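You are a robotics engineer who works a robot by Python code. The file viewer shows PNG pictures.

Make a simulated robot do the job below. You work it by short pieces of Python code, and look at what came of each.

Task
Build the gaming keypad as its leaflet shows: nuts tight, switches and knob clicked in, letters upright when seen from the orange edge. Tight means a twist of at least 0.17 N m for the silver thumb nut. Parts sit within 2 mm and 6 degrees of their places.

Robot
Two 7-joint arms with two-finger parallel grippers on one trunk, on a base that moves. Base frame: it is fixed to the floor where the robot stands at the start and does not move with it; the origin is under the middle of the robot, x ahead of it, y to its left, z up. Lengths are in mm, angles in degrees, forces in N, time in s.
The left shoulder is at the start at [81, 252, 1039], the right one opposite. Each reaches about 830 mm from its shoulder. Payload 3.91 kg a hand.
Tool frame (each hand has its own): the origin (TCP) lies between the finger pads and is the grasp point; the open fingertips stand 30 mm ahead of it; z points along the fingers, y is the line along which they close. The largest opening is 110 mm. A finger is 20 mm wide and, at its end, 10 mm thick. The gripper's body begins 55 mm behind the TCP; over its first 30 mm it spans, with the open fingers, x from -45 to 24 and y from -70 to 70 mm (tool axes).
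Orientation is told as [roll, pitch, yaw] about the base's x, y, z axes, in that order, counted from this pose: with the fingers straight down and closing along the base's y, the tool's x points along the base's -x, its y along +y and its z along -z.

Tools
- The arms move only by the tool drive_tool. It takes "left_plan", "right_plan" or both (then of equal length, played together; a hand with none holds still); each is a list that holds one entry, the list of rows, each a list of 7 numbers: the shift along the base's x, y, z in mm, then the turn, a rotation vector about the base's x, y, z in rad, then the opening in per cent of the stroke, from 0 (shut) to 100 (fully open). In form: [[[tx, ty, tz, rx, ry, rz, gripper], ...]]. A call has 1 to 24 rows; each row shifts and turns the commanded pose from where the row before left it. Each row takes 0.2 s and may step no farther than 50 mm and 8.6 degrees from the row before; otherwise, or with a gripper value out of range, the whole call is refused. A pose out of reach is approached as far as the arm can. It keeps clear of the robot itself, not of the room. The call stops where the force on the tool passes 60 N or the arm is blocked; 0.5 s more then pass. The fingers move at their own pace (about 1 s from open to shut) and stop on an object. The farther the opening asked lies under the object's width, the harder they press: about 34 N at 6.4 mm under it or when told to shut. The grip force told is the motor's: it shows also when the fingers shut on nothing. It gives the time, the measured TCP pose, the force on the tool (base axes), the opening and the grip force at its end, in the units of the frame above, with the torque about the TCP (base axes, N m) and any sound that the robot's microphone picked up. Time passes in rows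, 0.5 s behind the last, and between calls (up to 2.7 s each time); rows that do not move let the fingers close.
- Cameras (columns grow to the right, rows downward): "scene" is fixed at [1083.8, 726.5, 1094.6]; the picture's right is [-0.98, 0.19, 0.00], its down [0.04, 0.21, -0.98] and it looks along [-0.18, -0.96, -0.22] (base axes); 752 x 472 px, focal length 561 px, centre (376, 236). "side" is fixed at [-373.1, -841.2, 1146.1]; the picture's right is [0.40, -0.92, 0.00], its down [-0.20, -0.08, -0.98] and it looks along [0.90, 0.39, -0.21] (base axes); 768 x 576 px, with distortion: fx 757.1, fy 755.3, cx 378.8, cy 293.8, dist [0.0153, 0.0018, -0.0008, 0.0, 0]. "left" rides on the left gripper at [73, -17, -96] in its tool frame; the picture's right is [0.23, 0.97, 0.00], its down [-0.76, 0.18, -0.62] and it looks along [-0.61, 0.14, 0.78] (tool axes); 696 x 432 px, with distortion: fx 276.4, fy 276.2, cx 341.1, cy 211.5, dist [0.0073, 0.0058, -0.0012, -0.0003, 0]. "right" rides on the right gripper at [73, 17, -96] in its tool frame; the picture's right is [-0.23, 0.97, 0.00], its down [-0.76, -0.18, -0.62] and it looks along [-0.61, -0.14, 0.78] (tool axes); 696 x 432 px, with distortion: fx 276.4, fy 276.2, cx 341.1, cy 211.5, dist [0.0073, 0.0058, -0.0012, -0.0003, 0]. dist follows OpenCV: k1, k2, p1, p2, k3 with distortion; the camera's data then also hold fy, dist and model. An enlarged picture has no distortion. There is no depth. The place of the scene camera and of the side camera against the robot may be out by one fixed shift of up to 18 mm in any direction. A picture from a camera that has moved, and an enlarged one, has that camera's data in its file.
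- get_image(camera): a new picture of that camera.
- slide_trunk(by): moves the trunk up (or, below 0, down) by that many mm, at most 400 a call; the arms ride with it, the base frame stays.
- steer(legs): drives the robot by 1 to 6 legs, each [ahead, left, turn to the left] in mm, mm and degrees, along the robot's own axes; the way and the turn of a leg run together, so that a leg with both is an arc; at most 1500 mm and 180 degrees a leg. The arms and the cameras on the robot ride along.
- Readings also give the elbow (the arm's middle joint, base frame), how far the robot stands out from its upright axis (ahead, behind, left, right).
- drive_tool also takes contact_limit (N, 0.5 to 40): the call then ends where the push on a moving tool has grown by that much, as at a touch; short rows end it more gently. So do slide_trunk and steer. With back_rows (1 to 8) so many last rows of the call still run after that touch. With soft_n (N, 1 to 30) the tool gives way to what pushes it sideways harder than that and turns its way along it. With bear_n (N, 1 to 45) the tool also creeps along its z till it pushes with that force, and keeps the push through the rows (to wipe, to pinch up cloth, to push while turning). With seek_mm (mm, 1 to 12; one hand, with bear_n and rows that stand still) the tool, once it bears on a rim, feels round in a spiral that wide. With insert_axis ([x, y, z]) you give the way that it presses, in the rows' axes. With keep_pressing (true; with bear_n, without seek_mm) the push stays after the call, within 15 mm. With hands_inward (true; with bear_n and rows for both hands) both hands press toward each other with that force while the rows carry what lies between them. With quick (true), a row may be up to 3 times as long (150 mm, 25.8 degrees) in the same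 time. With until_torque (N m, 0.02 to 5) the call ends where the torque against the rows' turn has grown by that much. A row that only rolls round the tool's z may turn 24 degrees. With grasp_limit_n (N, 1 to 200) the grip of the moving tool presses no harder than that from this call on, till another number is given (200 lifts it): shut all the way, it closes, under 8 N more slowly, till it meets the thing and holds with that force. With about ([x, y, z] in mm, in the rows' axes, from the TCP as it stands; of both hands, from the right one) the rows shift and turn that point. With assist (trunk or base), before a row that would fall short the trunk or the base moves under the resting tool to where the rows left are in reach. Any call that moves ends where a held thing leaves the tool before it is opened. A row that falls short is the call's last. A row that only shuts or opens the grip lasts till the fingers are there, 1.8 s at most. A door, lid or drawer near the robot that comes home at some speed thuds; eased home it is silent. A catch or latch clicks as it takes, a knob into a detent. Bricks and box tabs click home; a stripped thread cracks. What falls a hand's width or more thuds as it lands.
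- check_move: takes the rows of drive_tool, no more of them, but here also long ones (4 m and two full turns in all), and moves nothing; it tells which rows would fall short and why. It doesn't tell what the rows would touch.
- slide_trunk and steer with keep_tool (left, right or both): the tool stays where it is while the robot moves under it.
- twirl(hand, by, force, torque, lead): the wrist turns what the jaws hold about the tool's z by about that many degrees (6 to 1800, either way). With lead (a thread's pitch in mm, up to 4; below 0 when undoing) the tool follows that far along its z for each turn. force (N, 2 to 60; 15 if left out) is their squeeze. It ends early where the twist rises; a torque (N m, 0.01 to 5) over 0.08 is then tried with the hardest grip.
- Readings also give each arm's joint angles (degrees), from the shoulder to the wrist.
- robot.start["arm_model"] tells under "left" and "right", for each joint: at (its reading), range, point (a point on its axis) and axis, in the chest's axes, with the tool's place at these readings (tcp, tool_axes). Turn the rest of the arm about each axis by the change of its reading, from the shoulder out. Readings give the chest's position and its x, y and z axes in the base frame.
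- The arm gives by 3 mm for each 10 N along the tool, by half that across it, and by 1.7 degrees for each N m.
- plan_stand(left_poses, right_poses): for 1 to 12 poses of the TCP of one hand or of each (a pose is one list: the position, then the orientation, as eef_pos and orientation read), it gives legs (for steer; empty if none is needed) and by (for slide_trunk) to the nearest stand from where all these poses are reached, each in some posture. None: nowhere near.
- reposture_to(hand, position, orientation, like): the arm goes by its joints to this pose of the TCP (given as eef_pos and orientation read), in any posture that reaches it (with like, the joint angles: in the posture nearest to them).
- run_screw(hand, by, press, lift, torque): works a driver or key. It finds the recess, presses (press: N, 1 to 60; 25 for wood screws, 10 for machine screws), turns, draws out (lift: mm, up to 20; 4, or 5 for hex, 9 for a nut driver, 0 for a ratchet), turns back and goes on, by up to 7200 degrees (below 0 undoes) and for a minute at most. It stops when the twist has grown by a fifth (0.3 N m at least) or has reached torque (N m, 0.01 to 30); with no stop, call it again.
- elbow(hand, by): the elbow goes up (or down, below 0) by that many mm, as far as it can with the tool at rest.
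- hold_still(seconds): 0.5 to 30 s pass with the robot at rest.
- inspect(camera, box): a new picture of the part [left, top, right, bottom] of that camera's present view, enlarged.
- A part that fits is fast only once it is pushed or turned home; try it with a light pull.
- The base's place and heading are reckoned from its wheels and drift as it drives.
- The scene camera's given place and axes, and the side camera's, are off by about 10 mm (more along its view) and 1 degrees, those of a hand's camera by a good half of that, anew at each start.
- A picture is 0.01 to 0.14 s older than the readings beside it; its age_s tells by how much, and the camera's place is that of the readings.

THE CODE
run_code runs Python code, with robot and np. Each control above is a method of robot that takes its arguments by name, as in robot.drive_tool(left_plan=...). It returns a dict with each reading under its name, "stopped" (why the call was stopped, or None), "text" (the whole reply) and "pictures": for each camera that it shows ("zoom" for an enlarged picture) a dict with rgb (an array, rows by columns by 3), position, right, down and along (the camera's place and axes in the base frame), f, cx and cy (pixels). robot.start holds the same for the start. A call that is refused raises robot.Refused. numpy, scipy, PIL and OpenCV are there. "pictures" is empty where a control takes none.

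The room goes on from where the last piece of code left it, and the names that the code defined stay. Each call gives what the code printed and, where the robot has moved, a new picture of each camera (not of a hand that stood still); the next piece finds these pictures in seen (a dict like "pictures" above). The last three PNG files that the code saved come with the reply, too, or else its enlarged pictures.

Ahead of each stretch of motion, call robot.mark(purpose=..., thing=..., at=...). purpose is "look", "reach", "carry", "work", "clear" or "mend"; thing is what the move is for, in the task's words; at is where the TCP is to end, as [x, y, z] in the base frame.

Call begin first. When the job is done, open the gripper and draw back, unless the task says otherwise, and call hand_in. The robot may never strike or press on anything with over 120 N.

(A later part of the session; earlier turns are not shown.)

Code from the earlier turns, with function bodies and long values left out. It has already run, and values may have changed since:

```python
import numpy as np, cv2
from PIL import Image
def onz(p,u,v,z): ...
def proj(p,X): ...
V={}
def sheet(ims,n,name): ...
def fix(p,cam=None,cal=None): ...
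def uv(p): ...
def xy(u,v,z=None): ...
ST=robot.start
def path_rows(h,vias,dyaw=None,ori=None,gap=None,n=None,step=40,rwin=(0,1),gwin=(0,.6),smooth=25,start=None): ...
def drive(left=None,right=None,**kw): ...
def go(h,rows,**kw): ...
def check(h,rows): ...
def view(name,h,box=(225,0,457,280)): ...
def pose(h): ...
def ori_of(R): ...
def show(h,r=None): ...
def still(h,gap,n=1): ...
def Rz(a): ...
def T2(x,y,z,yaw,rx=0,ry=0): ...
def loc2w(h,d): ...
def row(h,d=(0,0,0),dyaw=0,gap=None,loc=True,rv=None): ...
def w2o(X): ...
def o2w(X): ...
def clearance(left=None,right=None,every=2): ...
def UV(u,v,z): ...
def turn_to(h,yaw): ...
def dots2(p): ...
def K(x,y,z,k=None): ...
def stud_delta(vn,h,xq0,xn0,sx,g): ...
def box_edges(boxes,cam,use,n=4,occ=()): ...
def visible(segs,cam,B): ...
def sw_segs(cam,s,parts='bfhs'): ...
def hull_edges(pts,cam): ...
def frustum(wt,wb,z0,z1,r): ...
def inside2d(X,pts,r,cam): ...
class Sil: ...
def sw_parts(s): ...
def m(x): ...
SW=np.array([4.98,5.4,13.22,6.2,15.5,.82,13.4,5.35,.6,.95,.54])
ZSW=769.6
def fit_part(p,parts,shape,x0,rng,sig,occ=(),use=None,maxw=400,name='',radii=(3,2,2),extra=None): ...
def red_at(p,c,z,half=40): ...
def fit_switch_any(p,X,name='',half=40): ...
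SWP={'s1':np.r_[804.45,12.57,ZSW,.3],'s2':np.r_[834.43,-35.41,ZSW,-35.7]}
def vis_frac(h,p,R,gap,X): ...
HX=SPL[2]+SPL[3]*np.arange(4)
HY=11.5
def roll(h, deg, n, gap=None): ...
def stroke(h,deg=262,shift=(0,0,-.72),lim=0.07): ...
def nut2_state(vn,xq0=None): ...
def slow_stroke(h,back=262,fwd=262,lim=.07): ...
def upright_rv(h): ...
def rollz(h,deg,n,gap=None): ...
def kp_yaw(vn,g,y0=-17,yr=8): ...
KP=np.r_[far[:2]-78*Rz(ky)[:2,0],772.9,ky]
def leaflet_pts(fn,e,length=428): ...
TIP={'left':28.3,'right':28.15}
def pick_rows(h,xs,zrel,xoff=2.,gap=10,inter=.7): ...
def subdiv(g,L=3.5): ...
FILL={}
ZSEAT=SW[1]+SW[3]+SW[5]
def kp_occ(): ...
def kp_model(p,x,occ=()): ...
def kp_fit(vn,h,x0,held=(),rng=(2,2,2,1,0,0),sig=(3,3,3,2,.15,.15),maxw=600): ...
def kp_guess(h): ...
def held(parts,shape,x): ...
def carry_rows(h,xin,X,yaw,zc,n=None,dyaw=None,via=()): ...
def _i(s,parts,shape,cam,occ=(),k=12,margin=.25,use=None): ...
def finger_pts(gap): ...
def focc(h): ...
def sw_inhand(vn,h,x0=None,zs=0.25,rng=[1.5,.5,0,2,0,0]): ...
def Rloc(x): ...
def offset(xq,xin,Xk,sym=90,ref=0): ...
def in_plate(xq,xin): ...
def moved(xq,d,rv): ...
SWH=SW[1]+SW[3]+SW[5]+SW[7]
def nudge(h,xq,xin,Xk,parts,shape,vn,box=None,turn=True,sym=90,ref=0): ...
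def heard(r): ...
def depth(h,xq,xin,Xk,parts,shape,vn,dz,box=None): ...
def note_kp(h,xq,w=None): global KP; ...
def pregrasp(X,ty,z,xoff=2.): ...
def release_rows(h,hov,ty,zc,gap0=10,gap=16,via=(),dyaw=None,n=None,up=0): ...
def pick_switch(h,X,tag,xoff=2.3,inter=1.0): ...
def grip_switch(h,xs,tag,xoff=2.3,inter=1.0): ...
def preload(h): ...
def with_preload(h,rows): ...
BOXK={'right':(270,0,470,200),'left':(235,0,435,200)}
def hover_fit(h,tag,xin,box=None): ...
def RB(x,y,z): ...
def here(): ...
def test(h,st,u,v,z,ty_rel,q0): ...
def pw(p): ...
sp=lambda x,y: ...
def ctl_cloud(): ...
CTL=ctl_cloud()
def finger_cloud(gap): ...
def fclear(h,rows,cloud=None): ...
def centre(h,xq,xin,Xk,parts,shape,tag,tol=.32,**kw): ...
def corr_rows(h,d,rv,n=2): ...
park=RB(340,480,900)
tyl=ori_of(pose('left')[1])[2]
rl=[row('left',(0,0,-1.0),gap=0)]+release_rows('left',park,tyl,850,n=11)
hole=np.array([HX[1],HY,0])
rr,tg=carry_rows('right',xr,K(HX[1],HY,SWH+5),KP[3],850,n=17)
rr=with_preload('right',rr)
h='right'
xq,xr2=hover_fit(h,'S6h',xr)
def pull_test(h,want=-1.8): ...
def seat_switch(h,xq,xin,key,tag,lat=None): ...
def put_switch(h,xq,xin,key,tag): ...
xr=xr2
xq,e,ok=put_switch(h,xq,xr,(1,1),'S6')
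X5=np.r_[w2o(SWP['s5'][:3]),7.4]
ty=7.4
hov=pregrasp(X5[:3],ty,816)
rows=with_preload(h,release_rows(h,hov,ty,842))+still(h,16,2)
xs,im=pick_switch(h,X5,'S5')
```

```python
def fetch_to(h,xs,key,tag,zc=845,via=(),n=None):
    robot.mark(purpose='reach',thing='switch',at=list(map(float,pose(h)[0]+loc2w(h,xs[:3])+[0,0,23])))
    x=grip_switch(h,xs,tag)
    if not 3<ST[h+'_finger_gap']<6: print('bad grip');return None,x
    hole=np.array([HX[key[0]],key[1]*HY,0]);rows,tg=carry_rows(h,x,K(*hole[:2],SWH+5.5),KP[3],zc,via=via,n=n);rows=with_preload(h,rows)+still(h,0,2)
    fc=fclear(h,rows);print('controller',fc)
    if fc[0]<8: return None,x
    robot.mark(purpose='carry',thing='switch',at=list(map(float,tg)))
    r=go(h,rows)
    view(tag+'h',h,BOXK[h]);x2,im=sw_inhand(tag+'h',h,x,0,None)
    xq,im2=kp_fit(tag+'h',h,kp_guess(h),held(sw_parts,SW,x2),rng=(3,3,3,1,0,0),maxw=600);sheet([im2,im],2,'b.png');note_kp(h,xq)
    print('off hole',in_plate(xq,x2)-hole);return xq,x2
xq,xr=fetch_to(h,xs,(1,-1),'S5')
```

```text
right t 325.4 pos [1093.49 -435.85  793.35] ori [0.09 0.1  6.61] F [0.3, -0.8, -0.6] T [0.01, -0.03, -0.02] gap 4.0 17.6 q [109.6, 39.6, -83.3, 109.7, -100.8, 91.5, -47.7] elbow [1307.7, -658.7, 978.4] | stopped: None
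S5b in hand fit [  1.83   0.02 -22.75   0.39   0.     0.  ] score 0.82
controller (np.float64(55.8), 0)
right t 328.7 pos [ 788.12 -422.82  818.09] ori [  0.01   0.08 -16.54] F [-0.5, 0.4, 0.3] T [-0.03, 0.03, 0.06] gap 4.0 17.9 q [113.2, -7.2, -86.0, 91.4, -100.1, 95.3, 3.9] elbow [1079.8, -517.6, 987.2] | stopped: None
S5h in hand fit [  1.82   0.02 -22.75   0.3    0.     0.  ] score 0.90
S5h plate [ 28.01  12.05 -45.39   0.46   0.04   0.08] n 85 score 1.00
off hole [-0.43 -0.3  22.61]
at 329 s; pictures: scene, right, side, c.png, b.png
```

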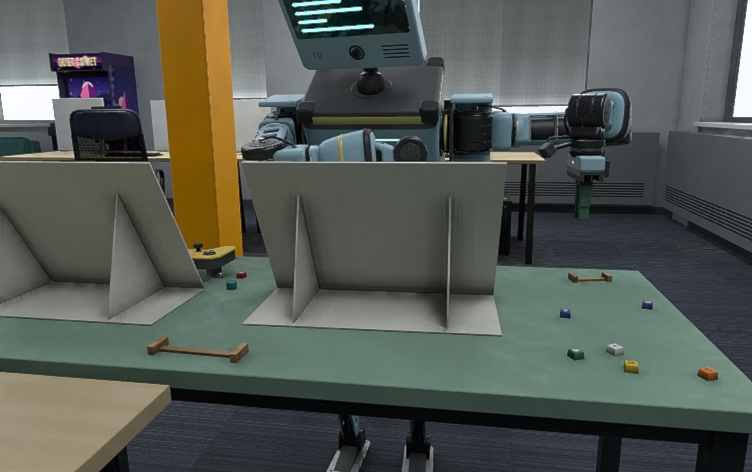

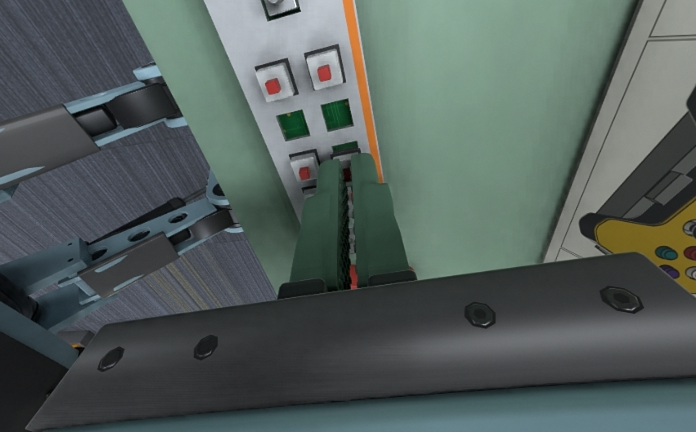

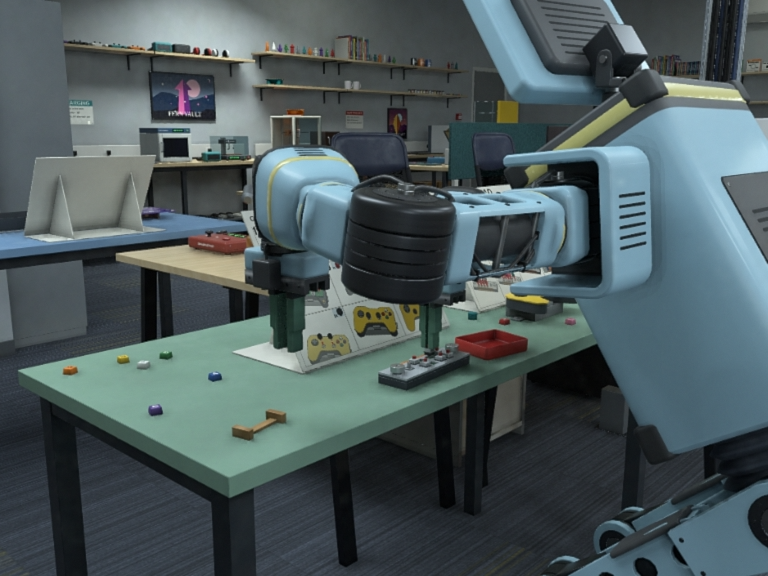

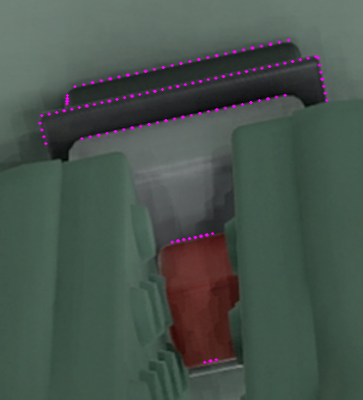

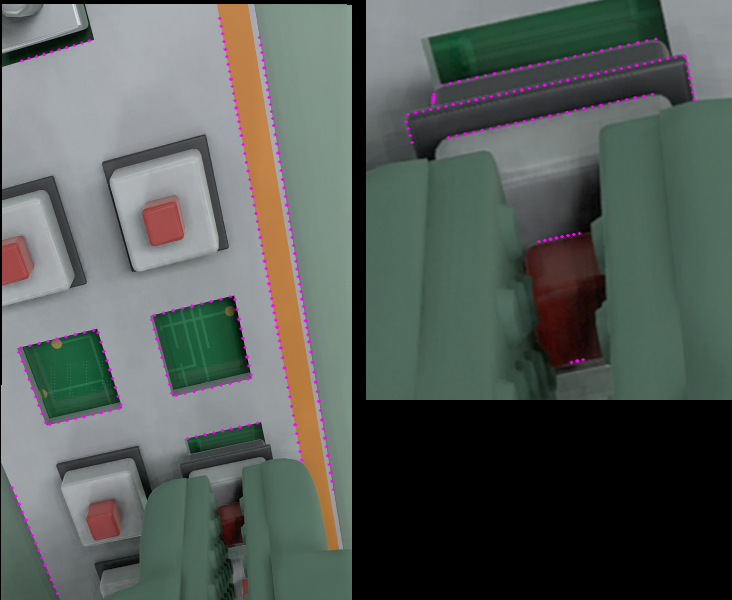

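```python
xq,e,ok=put_switch(h,xq,xr,(1,-1),'S5');print(ok,FILL,KP)
```

```text
right t 329.6 pos [ 789.29 -422.46  814.76] ori [ -0.1   -0.03 -16.46] F [-0.5, -0.7, -0.3] T [-0.01, 0.01, -0.01] gap 4.0 18.1 q [112.9, -7.2, -86.4, 91.3, -100.4, 95.0, 3.8] elbow [1078.9, -517.3, 981.3] | stopped: None
S5cn0 plate [ 28.2   12.05 -41.09   0.46   0.03   0.15] n 54 score 1.00
error [-0.63 -0.31 -0.79] yaw -0.16
['heard: snap'] [-2.7, -0.4, 2.7]
pull 2.1 [-2.97, 1.03, -0.03] []
pull 3.0 [-2.61, 0.45, -2.33] []
S5s plate [ 27.76  11.64 -35.31   0.4   -0.04   0.26] n 49 score 1.00
off seat [-0.18  0.06  0.02]
True {(0, -1): 'sw', (0, 1): 'sw', (3, -1): 'sw', (3, 1): 'sw', (1, 1): 'sw', (1, -1): 'sw'} [ 757.95 -426.38  773.37  163.82]
at 333 s; pictures: scene, right, side, a.png
```

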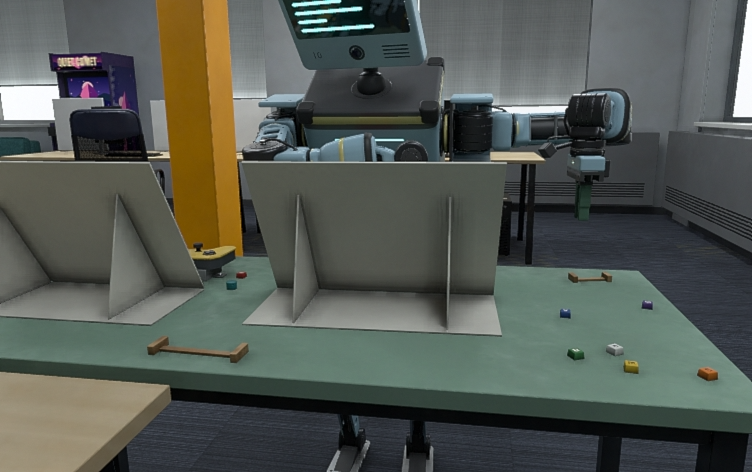

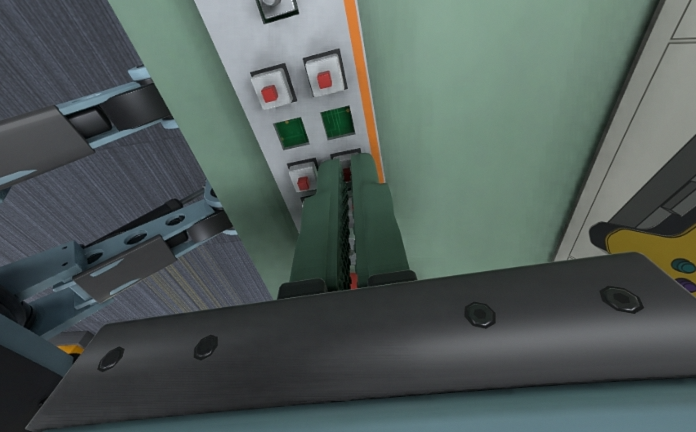

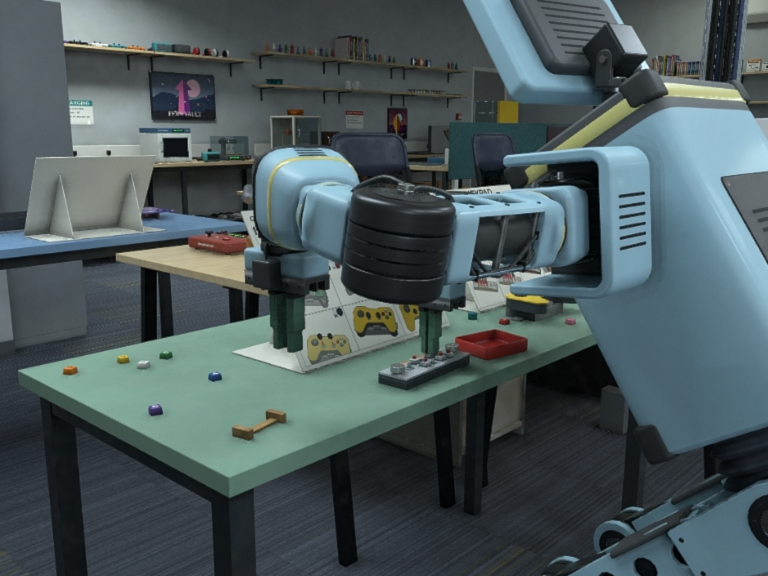

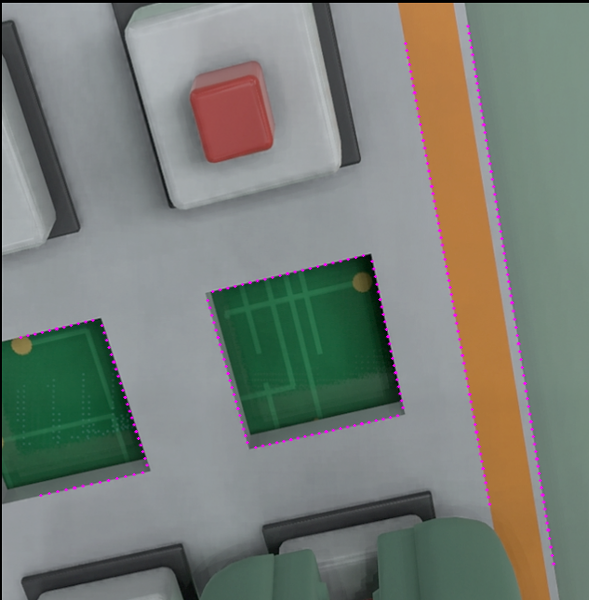

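```python
ty=-19.5;hov=UV(1125,425,880)
rows=with_preload(h,release_rows(h,hov,ty,880,n=21))+still(h,16,2)
print(len(rows),fclear(h,rows));clearance(right=rows);check(h,rows)
robot.mark(purpose='reach',thing='switch',at=list(map(float,hov)))
r=go(h,rows)
Image.fromarray(robot.get_image(camera='right')['pictures']['right']['rgb']).resize((1044,648)).save('a.png')
```

```text
24 (np.float64(29.0), 15)
clearance {'left': (239, 0, 15), 'right': (108, 22, 8), 'between': (143, 2)} q end {'left': [117.0, 100.0, -76.0, 125.0, -84.0, 96.0, -60.0], 'right': [112.0, 78.0, -71.0, 96.0, -92.0, 97.0, -73.0]}
every row is in reach
right t 338.5 pos [1410.41 -560.97  877.9 ] ori [ -0.03   0.01 -19.34] F [0.2, 0.1, 0.3] T [0.03, -0.01, 0.0] gap 16.0 0.0 q [112.7, 77.8, -73.1, 96.4, -91.5, 96.8, -72.9] elbow [1367.9, -867.3, 1034.2] | stopped: None
at 339 s; pictures: scene, right, side, a.png
```

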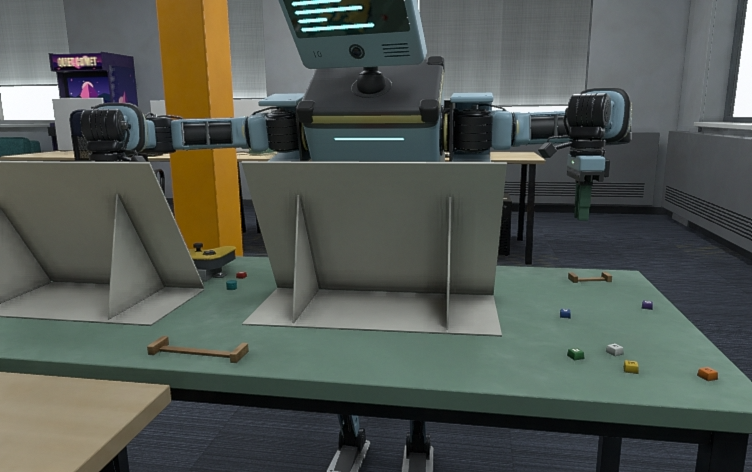

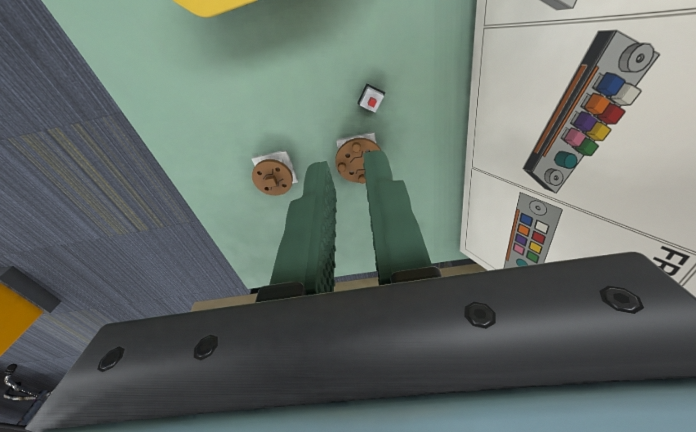

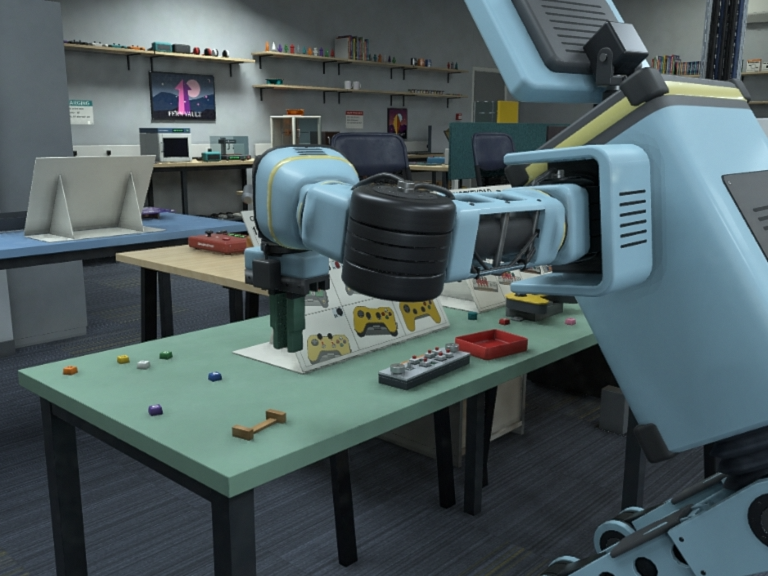

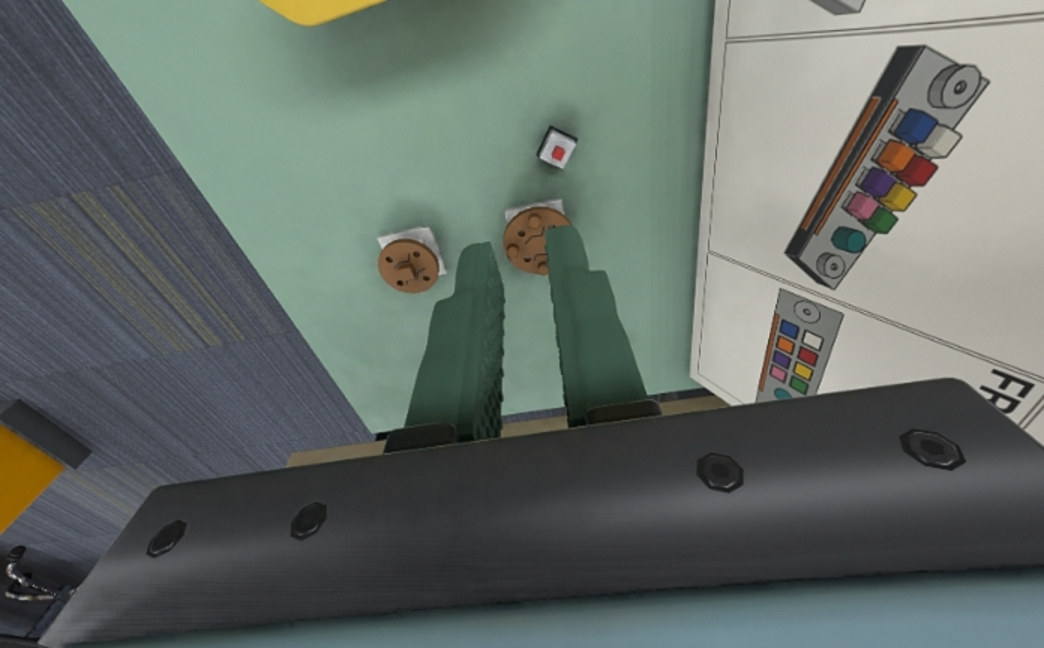

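```python
view('RS2','right',(240,60,420,210));p=fix(V['RS2'],'right')
pp=robot.get_image(camera='right')['pictures']['right']
X8,im=fit_switch_any(p,onz(pp,372,102,ZSW),'s8',half=90);print(uv(o2w(X8[:3])))
for c in((272,177),(358,160)): print('brown',uv(o2w(onz(fix(pp,'right'),*c,773))))
Image.fromarray(p['rgb']).save('a.png');Image.fromarray(im).save('b.png')
view('LF','right',(480,20,680,275));Image.fromarray(V['LF']['rgb']).resize((800,1020)).rotate(90,expand=True).save('c.png')
```

```text
s8 fit [1410.89 -539.97  769.6    33.9     0.      0.  ] score 1.00
[1117.39  406.59  769.6 ]
brown [1156.9   496.49  773.  ]
brown [1157.07  424.39  773.  ]
at 339 s; pictures: a.png, b.png, c.png
```

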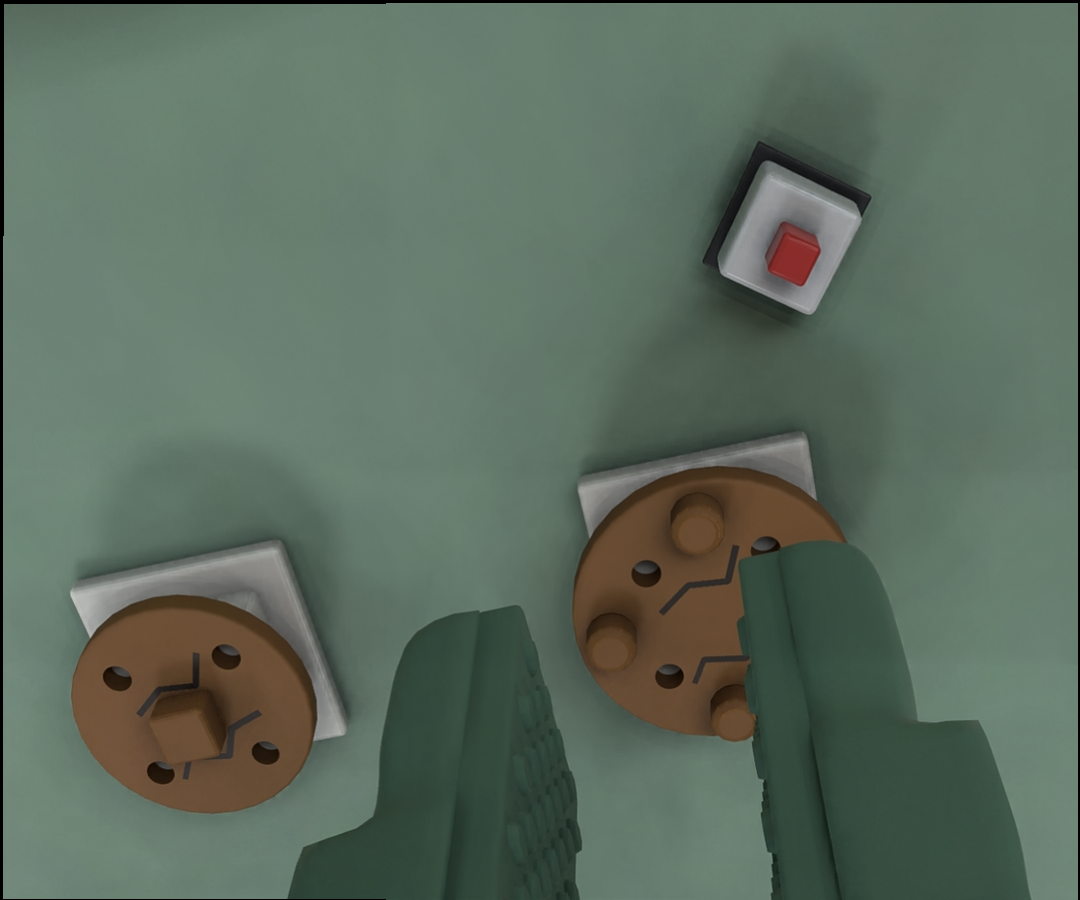

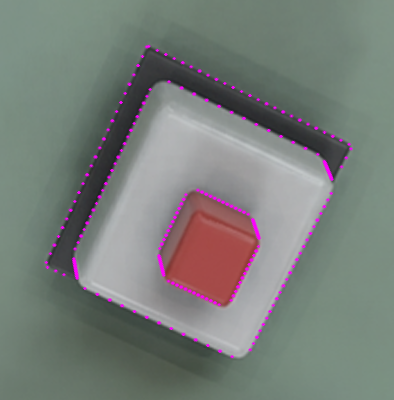

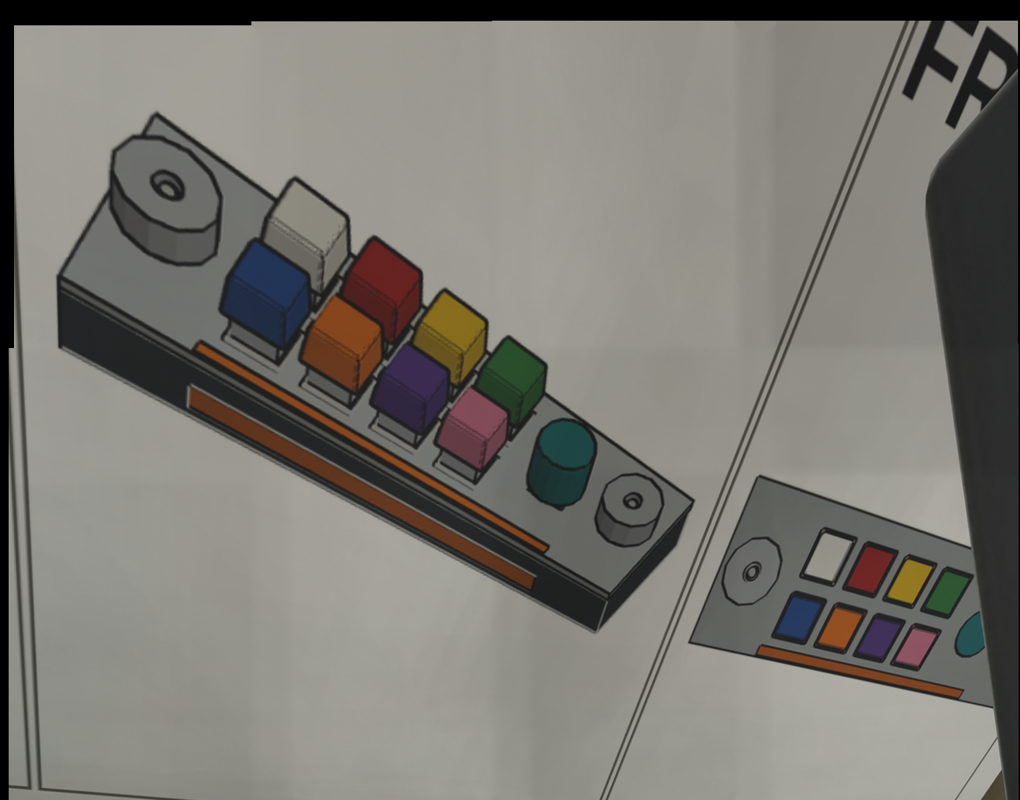

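```python
br=[xy(u+r_*np.cos(a),v+r_*np.sin(a),z) for u,v in((1157,424),(1157,496)) for a in np.radians(np.arange(0,360,12)) for r_,z in((18.5,758),(18.5,765),(18.5,771),(15,777),(8,778))]
CTL=np.r_[CTL,br]
ty=X8[3]-90;hov=pregrasp(X8[:3],ty,817)
rows=path_rows(h,[hov+[0,0,22],hov],dyaw=turn_to(h,ty),ori=[0,0,ty],n=6,rwin=(0,.85),gap=14)+still(h,14,2)
print(fclear(h,rows));clearance(right=rows)
robot.mark(purpose='reach',thing='switch',at=list(map(float,hov)))
r=go(h,rows);xs,im=pick_switch(h,X8,'S8');print(fclear(h,pick_rows(h,xs,-SW[1],2.3,inter=1.0)))
```

```text
(np.float64(19.3), 5)
clearance {'left': (239, 0, 15), 'right': (65, 6, 15), 'between': (477, 4)} q end {'left': [117.0, 100.0, -76.0, 125.0, -85.0, 96.0, -60.0], 'right': [107.0, 74.0, -76.0, 93.0, -94.0, 88.0, -37.0]}
right t 340.2 pos [1413.47 -540.56  817.85] ori [ -0.21   0.09 -56.14] F [-1.1, 0.8, -0.5] T [0.0, -0.01, 0.02] gap 14.1 0.0 q [111.4, 74.5, -80.4, 92.3, -93.1, 88.1, -36.7] elbow [1366.5, -849.1, 1020.7] | stopped: None
S8 fit [  1.76   0.89 -48.26  -0.02   0.     0.  ] score 0.99
(np.float64(11.5), 5)
at 340 s; pictures: scene, right, side, b.png
```

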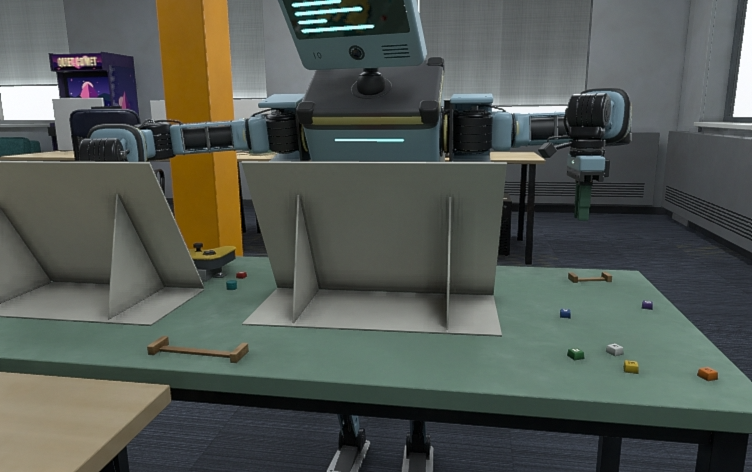

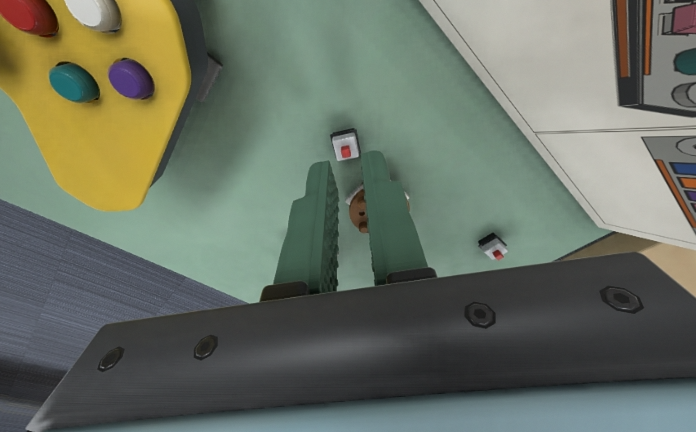

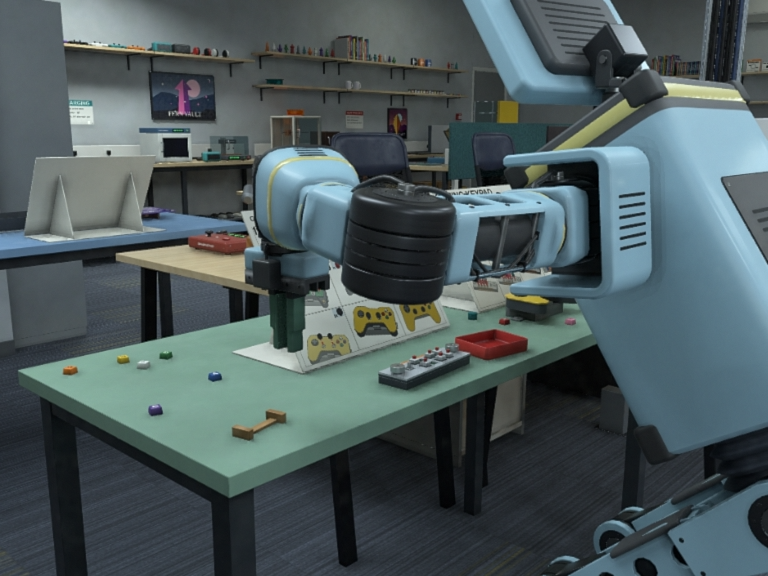

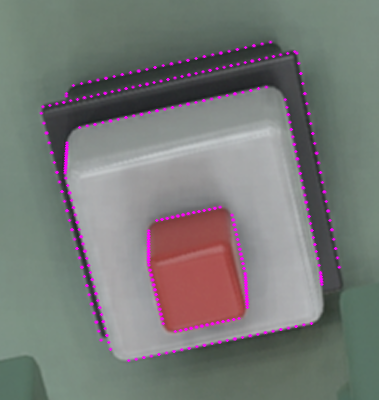

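```python
view('RS3','right',(440,205,550,265));pp=robot.get_image(camera='right')['pictures']['right']
X7,im=fit_switch_any(fix(V['RS3'],'right'),onz(fix(pp,'right'),498,256,ZSW),'s7',half=70);print(uv(o2w(X7[:3])));Image.fromarray(im).save('a.png')
xq,xr=fetch_to(h,xs,(2,1),'S8',zc=885,n=21)
```

```text
Traceback (most recent call last):
  File "code131", line 2, in <module>
    X7,im=fit_switch_any(fix(V['RS3'],'right'),onz(fix(pp,'right'),498,256,ZSW),'s7',half=70);print(uv(o2w(X7[:3])));Image.fromarray(im).save('a.png')
          ~~~~~~~~~~~~~~^^^^^^^^^^^^^^^^^^^^^^^^^^^^^^^^^^^^^^^^^^^^^^^^^^^^^^^^^^^^^^^^^^^^^
  File "code61", line 17, in fit_switch_any
    X=red_at(p,proj(p,X-np.array([0,0,2.7]))[0],X[2]-2.7,half)+[0,0,2.7];best=None
      ~~~~~~^^^^^^^^^^^^^^^^^^^^^^^^^^^^^^^^^^^^^^^^^^^^^^^^^^
  File "code61", line 14, in red_at
    for _ in range(3): c=blob(p,c,'red',half)
                         ~~~~^^^^^^^^^^^^^^^^
  File "code12", line 34, in blob
    return np.array([(w*X).sum(),(w*Y).sum()])/w.sum()
                      ~^~
ValueError: operands could not be broadcast together with shapes (131,140) (140,140)
at 340 s; pictures: 965_zoom.png
```

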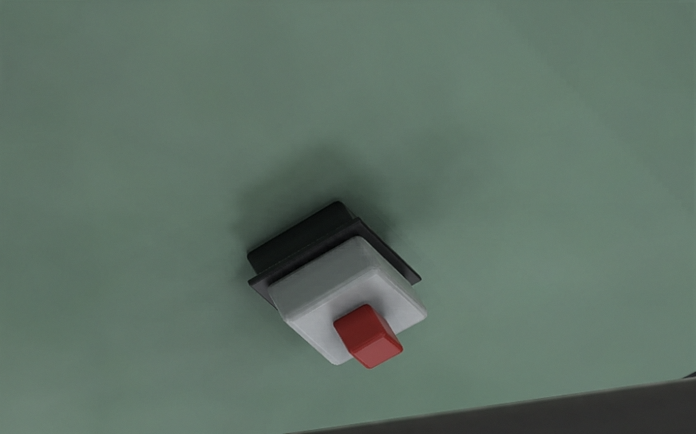

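```python
X7,im=fit_switch_any(fix(V['RS3'],'right'),onz(fix(pp,'right'),498,256,ZSW),'s7',half=40);print(uv(o2w(X7[:3])));Image.fromarray(im).save('a.png')
xq,xr=fetch_to(h,xs,(2,1),'S8',zc=885,n=21)
```

```text
s7 fit [1548.27 -576.47  769.6   -21.16    0.      0.  ] score 0.95
[1259.07  395.14  769.6 ]
right t 341.8 pos [1410.77 -543.29  793.34] ori [ -0.11   0.23 -56.16] F [0.5, -0.2, 1.3] T [0.01, 0.05, -0.02] gap 3.8 29.2 q [108.5, 74.5, -81.2, 92.5, -94.0, 84.5, -36.4] elbow [1366.4, -847.4, 1012.6] | stopped: None
S8b in hand fit [  2.5   -0.11 -22.75  -0.46   0.     0.  ] score 0.92
controller (np.float64(12.7), 0)
right t 346.8 pos [ 764.36 -438.54  820.92] ori [ -0.14  -0.06 -15.93] F [0.0, -0.4, 0.6] T [-0.03, 0.03, 0.0] gap 4.0 17.4 q [116.2, -10.3, -89.0, 91.5, -96.9, 92.5, 7.0] elbow [1062.4, -514.6, 1000.9] | stopped: None
S8h in hand fit [  2.56  -0.12 -22.75  -0.16   0.     0.  ] score 0.86
S8h plate [ 10.13  -9.28 -47.06  -0.24  -0.23  -0.19] n 112 score 1.00
off hole [-3.6  -2.47 24.38]
at 347 s; pictures: scene, right, side, a.png, c.png, b.png
```

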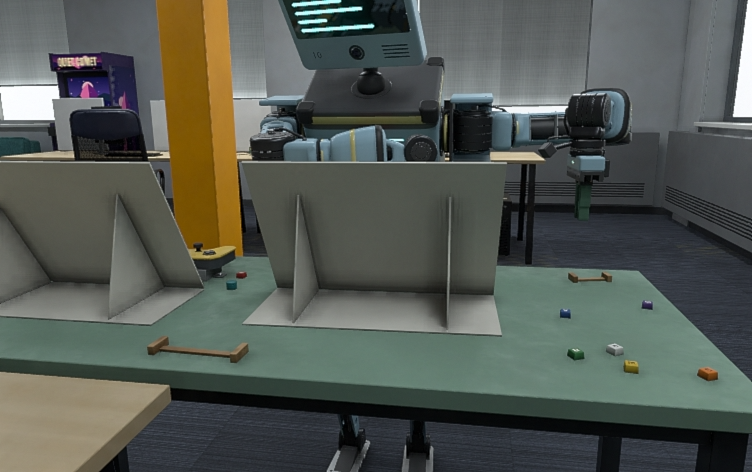

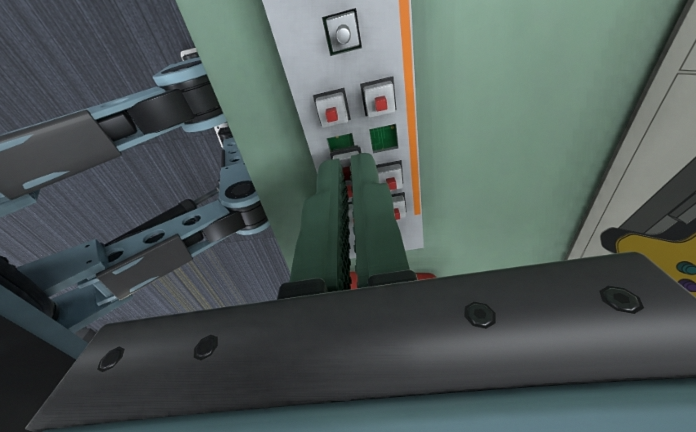

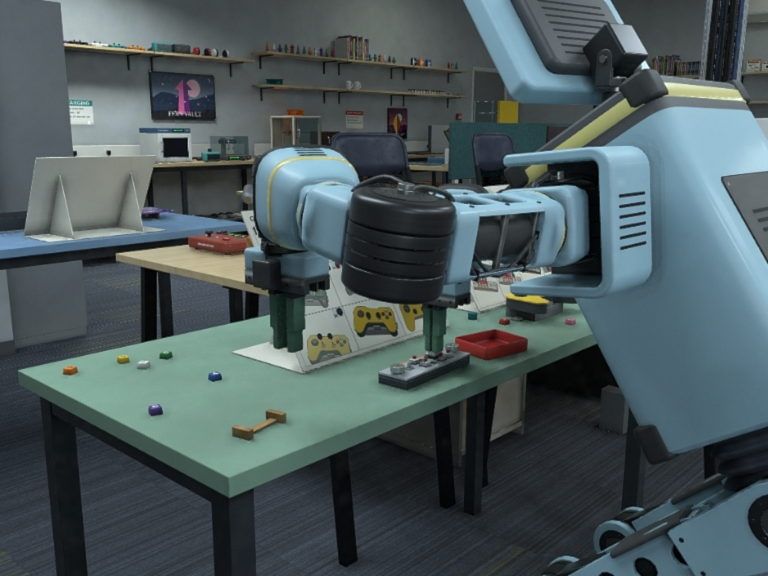

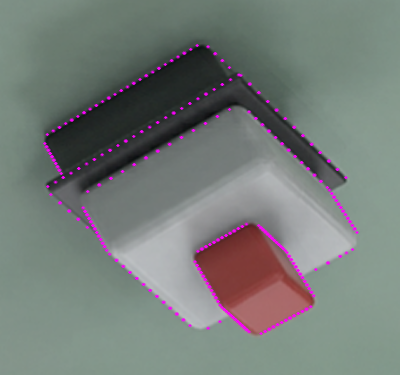

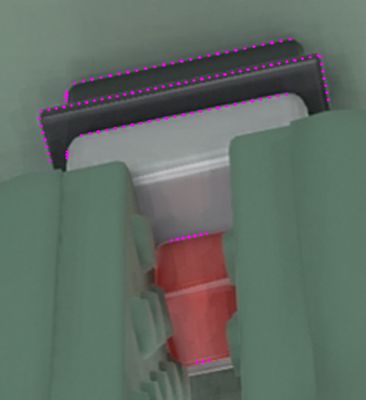

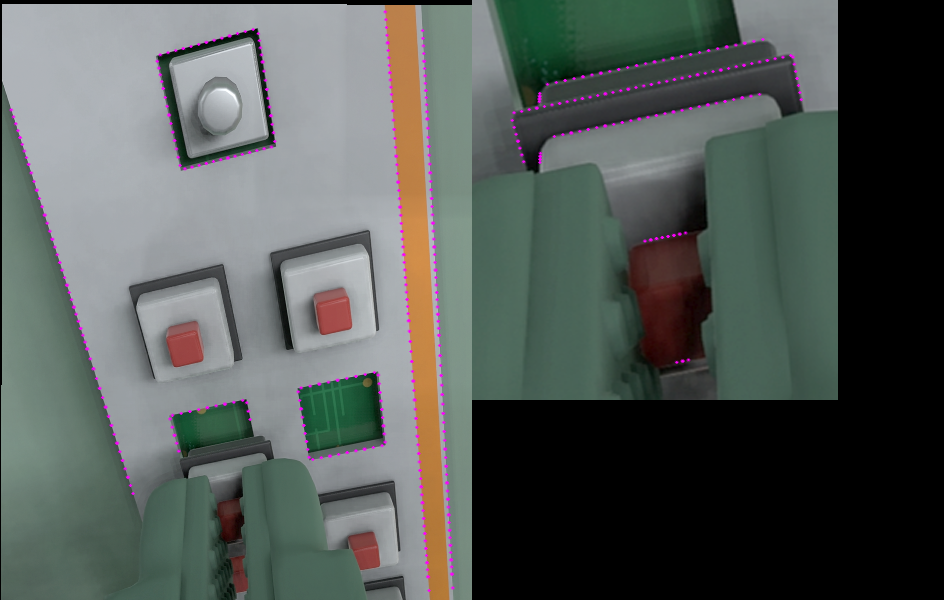

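```python
_kp_model0=kp_model
def kp_model(p,x,occ=()):
    g0=_kp_model0(p,x,occ);cam=(p['position']-x[:3])@Rz(x[3]);oc=[((q-x[:3])@Rz(x[3]),r_) for q,r_ in occ];G=[]
    for key,k in FILL.items():
        if key=='knob' or k!='sw': continue
        c=np.array([HX[key[0]],key[1]*HY,ZSEAT]);others=[]
        for k2,v2 in FILL.items():
            if k2==key: continue
            if k2=='knob': others.append((np.array([[47+11*np.cos(a),11*np.sin(a),z] for a in np.radians(np.arange(0,360,30)) for z in(3,22)]),.5));continue
            c2=np.array([HX[k2[0]],k2[1]*HY,0])
            others+=[(q+c2+[0,0,ZSEAT],r_+.6) for q,r_ in sw_parts(SW)[:2]]
            if v2=='cap': others.append((frustum(15,18.8,20.5,7,0)+c2,.7))
        try: g=Sil(sw_parts,SW,cam-c,[(q-c,r_) for q,r_ in oc+others],use=[0,2])(SW)
        except Exception as e: continue
        if len(g): G.append(g+c)
    if not G: return g0
    g=np.concatenate(G);g=g[g[:,:,2].min(1)>-.05];W=T2(*x)(g);H_,W_=p['rgb'].shape[:2];ok=np.ones(len(g),bool)
    for e in(0,1):
        q=proj(p,W[:,e]);ok&=(q[:,0]>14)&(q[:,0]<W_-14)&(q[:,1]>16)&(q[:,1]<H_-14)
        u=(q[:,0]-p['cx'])/p['f']*276.4+341.1;v=(q[:,1]-p['cy'])/p['f']*276.4+211.5
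        ok&=v<((232+(u-104)*.146) if p['cam']=='left' else (318-(u-104)*.1325))
    return np.r_[g0,g[ok]]
xq_,im=kp_fit('S8h',h,xq,held(sw_parts,SW,xr),rng=None,maxw=1000);Image.fromarray(im).save('a.png')
```

```text
S8h plate [ 10.09  -9.27 -47.06  -0.24  -0.29  -0.25] n 370 score 1.00
at 347 s; pictures: a.png
```

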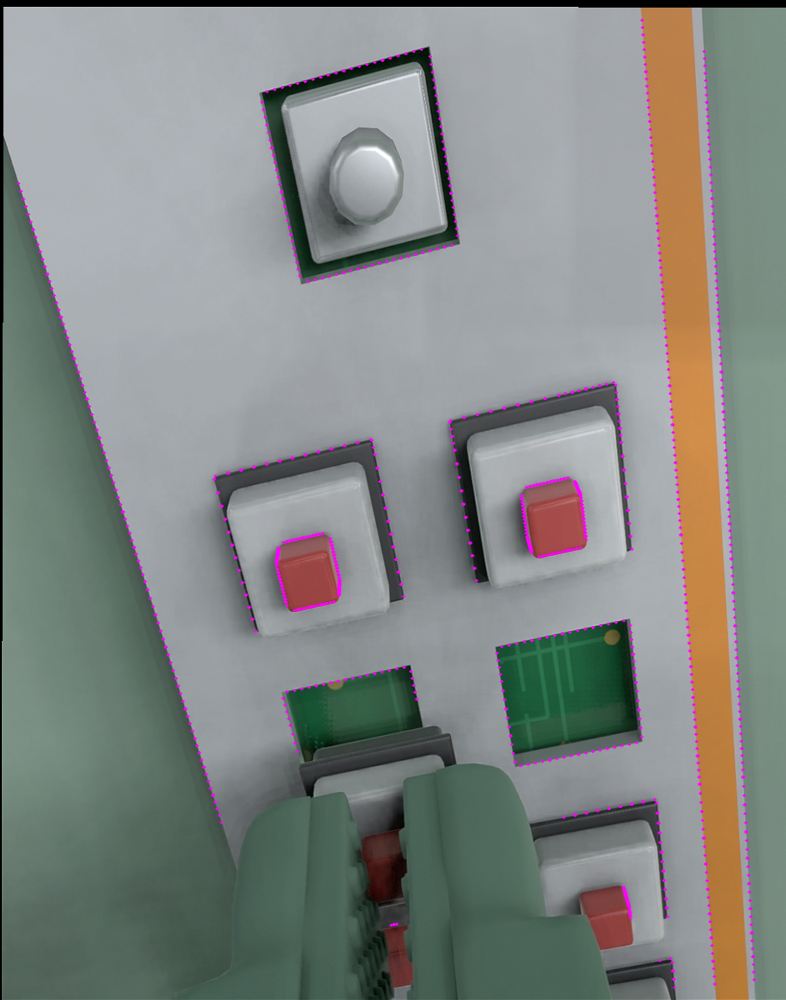

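```python
def put_switch(h,xq,xin,key,tag,far=False):
    hole=np.array([HX[key[0]],key[1]*HY,0])
    robot.mark(purpose='carry',thing='switch',at=list(map(float,pose(h)[0]-[0,0,4])))
    if far:
        e=in_plate(xq,xin)-hole
        xq,e=nudge(h,xq,xin,hole+[e[0]*.5,e[1]*.5,SWH+3.8],sw_parts,SW,tag+'f',box=(283,30,399,200))
    xq,e=centre(h,xq,xin,hole+[0,0,SWH+1.5],sw_parts,SW,tag+'c',tol=.9)
    if np.abs(e[:2]).max()<.9: return seat_switch(h,xq,xin,key,tag,lat=-.65*e[:2] if np.abs(e[:2]).max()>.25 else None)
    return xq,e,False
xq,e,ok=put_switch(h,xq,xr,(2,1),'S8',far=True);print(ok,FILL,KP)
```

```text
right t 347.7 pos [ 761.79 -439.23  816.57] ori [ -0.01  -0.13 -15.99] F [0.2, 0.1, 0.5] T [-0.01, -0.01, -0.02] gap 4.0 17.5 q [115.9, -10.7, -89.4, 91.4, -97.3, 92.2, 7.4] elbow [1060.2, -516.1, 1000.7] | stopped: None
S8f plate [  7.81 -11.96 -43.15  -0.29  -0.23  -0.52] n 242 score 1.00
error [ 0.6   1.47 -1.07] yaw 0.13
right t 348.4 pos [ 761.64 -439.18  814.25] ori [ -0.05  -0.11 -15.99] F [-0.8, 1.2, 0.0] T [-0.01, -0.04, 0.01] gap 4.0 17.5 q [115.7, -11.0, -89.6, 91.0, -97.4, 92.1, 7.3] elbow [1059.3, -512.5, 995.0] | stopped: None
S8cn0 plate [  6.28 -12.01 -41.57  -0.32  -0.25  -0.67] n 232 score 1.00
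error [ 0.36  0.29 -0.36] yaw 0.16
STOPPED stopped in row 8 (right hand): the force on the tool changed by as much as was asked; the commanded pose now lies on the row's line, as far along as the tool got
['heard: snap'] [-0.3, 0.2, 0.0]
pull 1.2 [-0.15, 0.11, -2.7] []
S8s plate [  6.4  -11.55 -35.67  -0.37  -0.27  -0.75] n 212 score 1.00
off seat [ 0.18 -0.16  0.6 ]
False {(0, -1): 'sw', (0, 1): 'sw', (3, -1): 'sw', (3, 1): 'sw', (1, 1): 'sw', (1, -1): 'sw'} [ 758.03 -426.42  773.56  163.79]
at 352 s; pictures: scene, right, side, a.png
```

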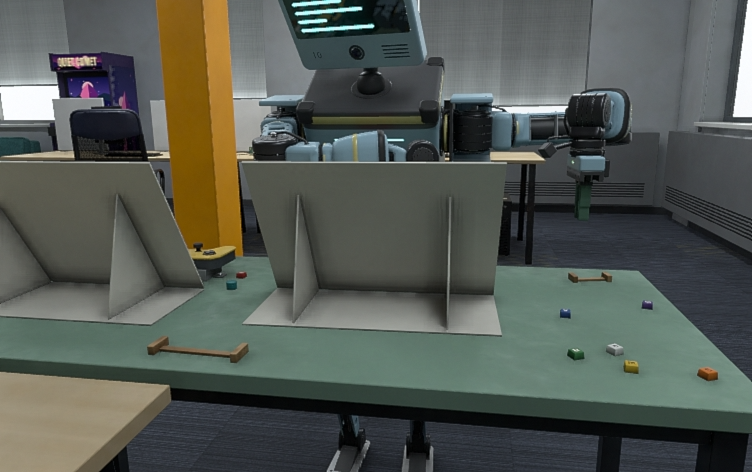

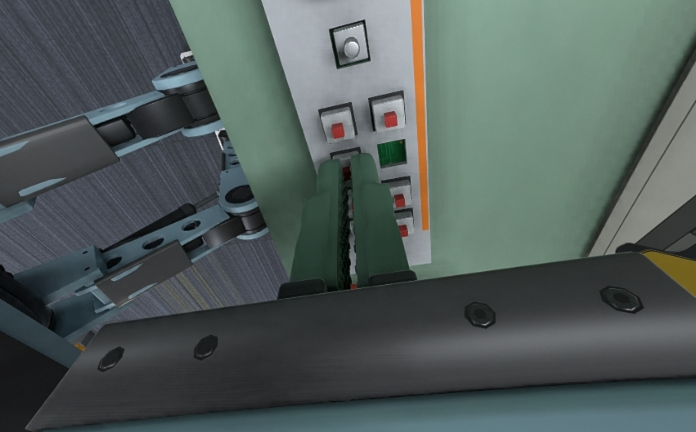

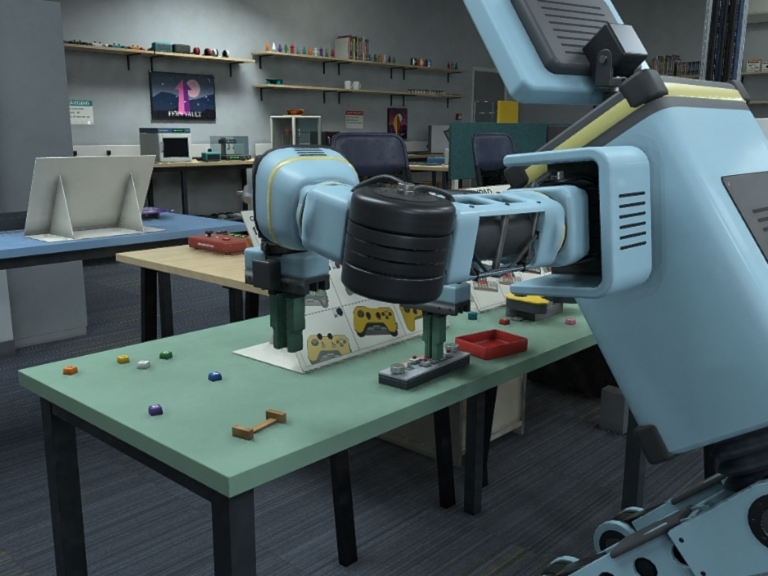

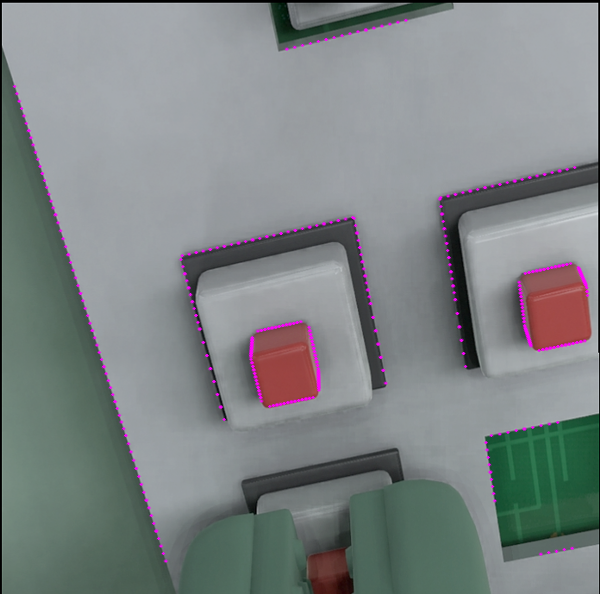

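```python
_kp_fit0=kp_fit
def kp_fit(vn,h,x0,held=(),rng=(2,2,2,1,0,0),sig=(3,3,3,2,.05,.05),maxw=600):
    x0=np.array(x0,float);x0[4:]=kp_guess(h)[4:];return _kp_fit0(vn,h,x0,held,rng,sig,maxw)
xq,e=depth(h,xq,xr,np.array([HX[2],HY,ZSEAT]),sw_parts,SW,'S8w',0,box=(270,0,450,200))
if abs(e[2])<.45: FILL[(2,1)]='sw';note_kp(h,xq)
print(FILL)
```

```text
S8w plate [  6.41 -11.57 -35.47  -0.3   -0.11  -0.09] n 339 score 1.00
off seat [ 0.04 -0.09  0.33]
{(0, -1): 'sw', (0, 1): 'sw', (3, -1): 'sw', (3, 1): 'sw', (1, 1): 'sw', (1, -1): 'sw', (2, 1): 'sw'}
at 352 s; pictures: a.png
```

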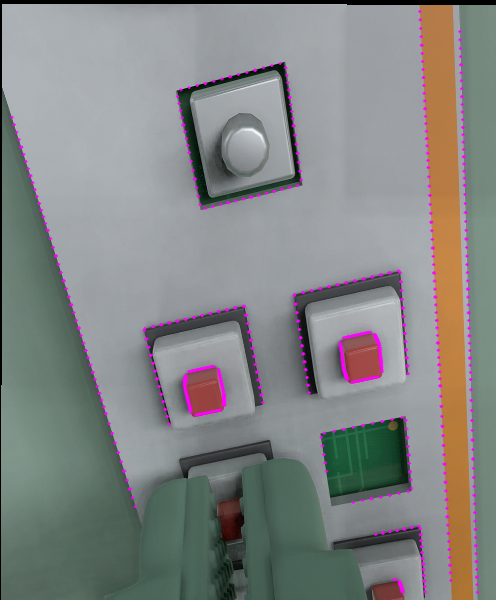

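```python
ty=-20.5;hov=pregrasp(X7[:3],ty,818)
rows=with_preload(h,release_rows(h,hov,ty,878,n=23))
print(len(rows),np.linalg.norm(np.array(rows)[:,:3],axis=1).max(),fclear(h,rows));clearance(right=rows)
ck=robot.check_move(right_plan=[rows])['text'];print(ck)
if 'every row' in ck:
    robot.mark(purpose='reach',thing='switch',at=list(map(float,hov)))
    r=go(h,rows+still(h,16,3));xs,im=pick_switch(h,X7,'S7')
```

```text
24 46.674371527437415 (np.float64(26.9), 13)
clearance {'left': (239, 0, 15), 'right': (52, 23, 9), 'between': (122, 2)} q end {'left': [117.0, 100.0, -76.0, 125.0, -84.0, 96.0, -60.0], 'right': [112.0, 71.0, -79.0, 61.0, -93.0, 88.0, -100.0]}
every row is in reach
right t 358.0 pos [1550.35 -577.99  817.48] ori [ -0.03  -0.36 -20.53] F [-1.0, 0.3, -0.5] T [-0.02, -0.01, 0.0] gap 16.2 0.1 q [112.2, 71.6, -78.9, 62.3, -93.7, 88.6, -99.6] elbow [1369.0, -827.1, 1017.4] | stopped: None
S7 fit [  1.78   0.07 -47.19  -0.75   0.     0.  ] score 0.97
at 358 s; pictures: scene, right, side, b.png
```

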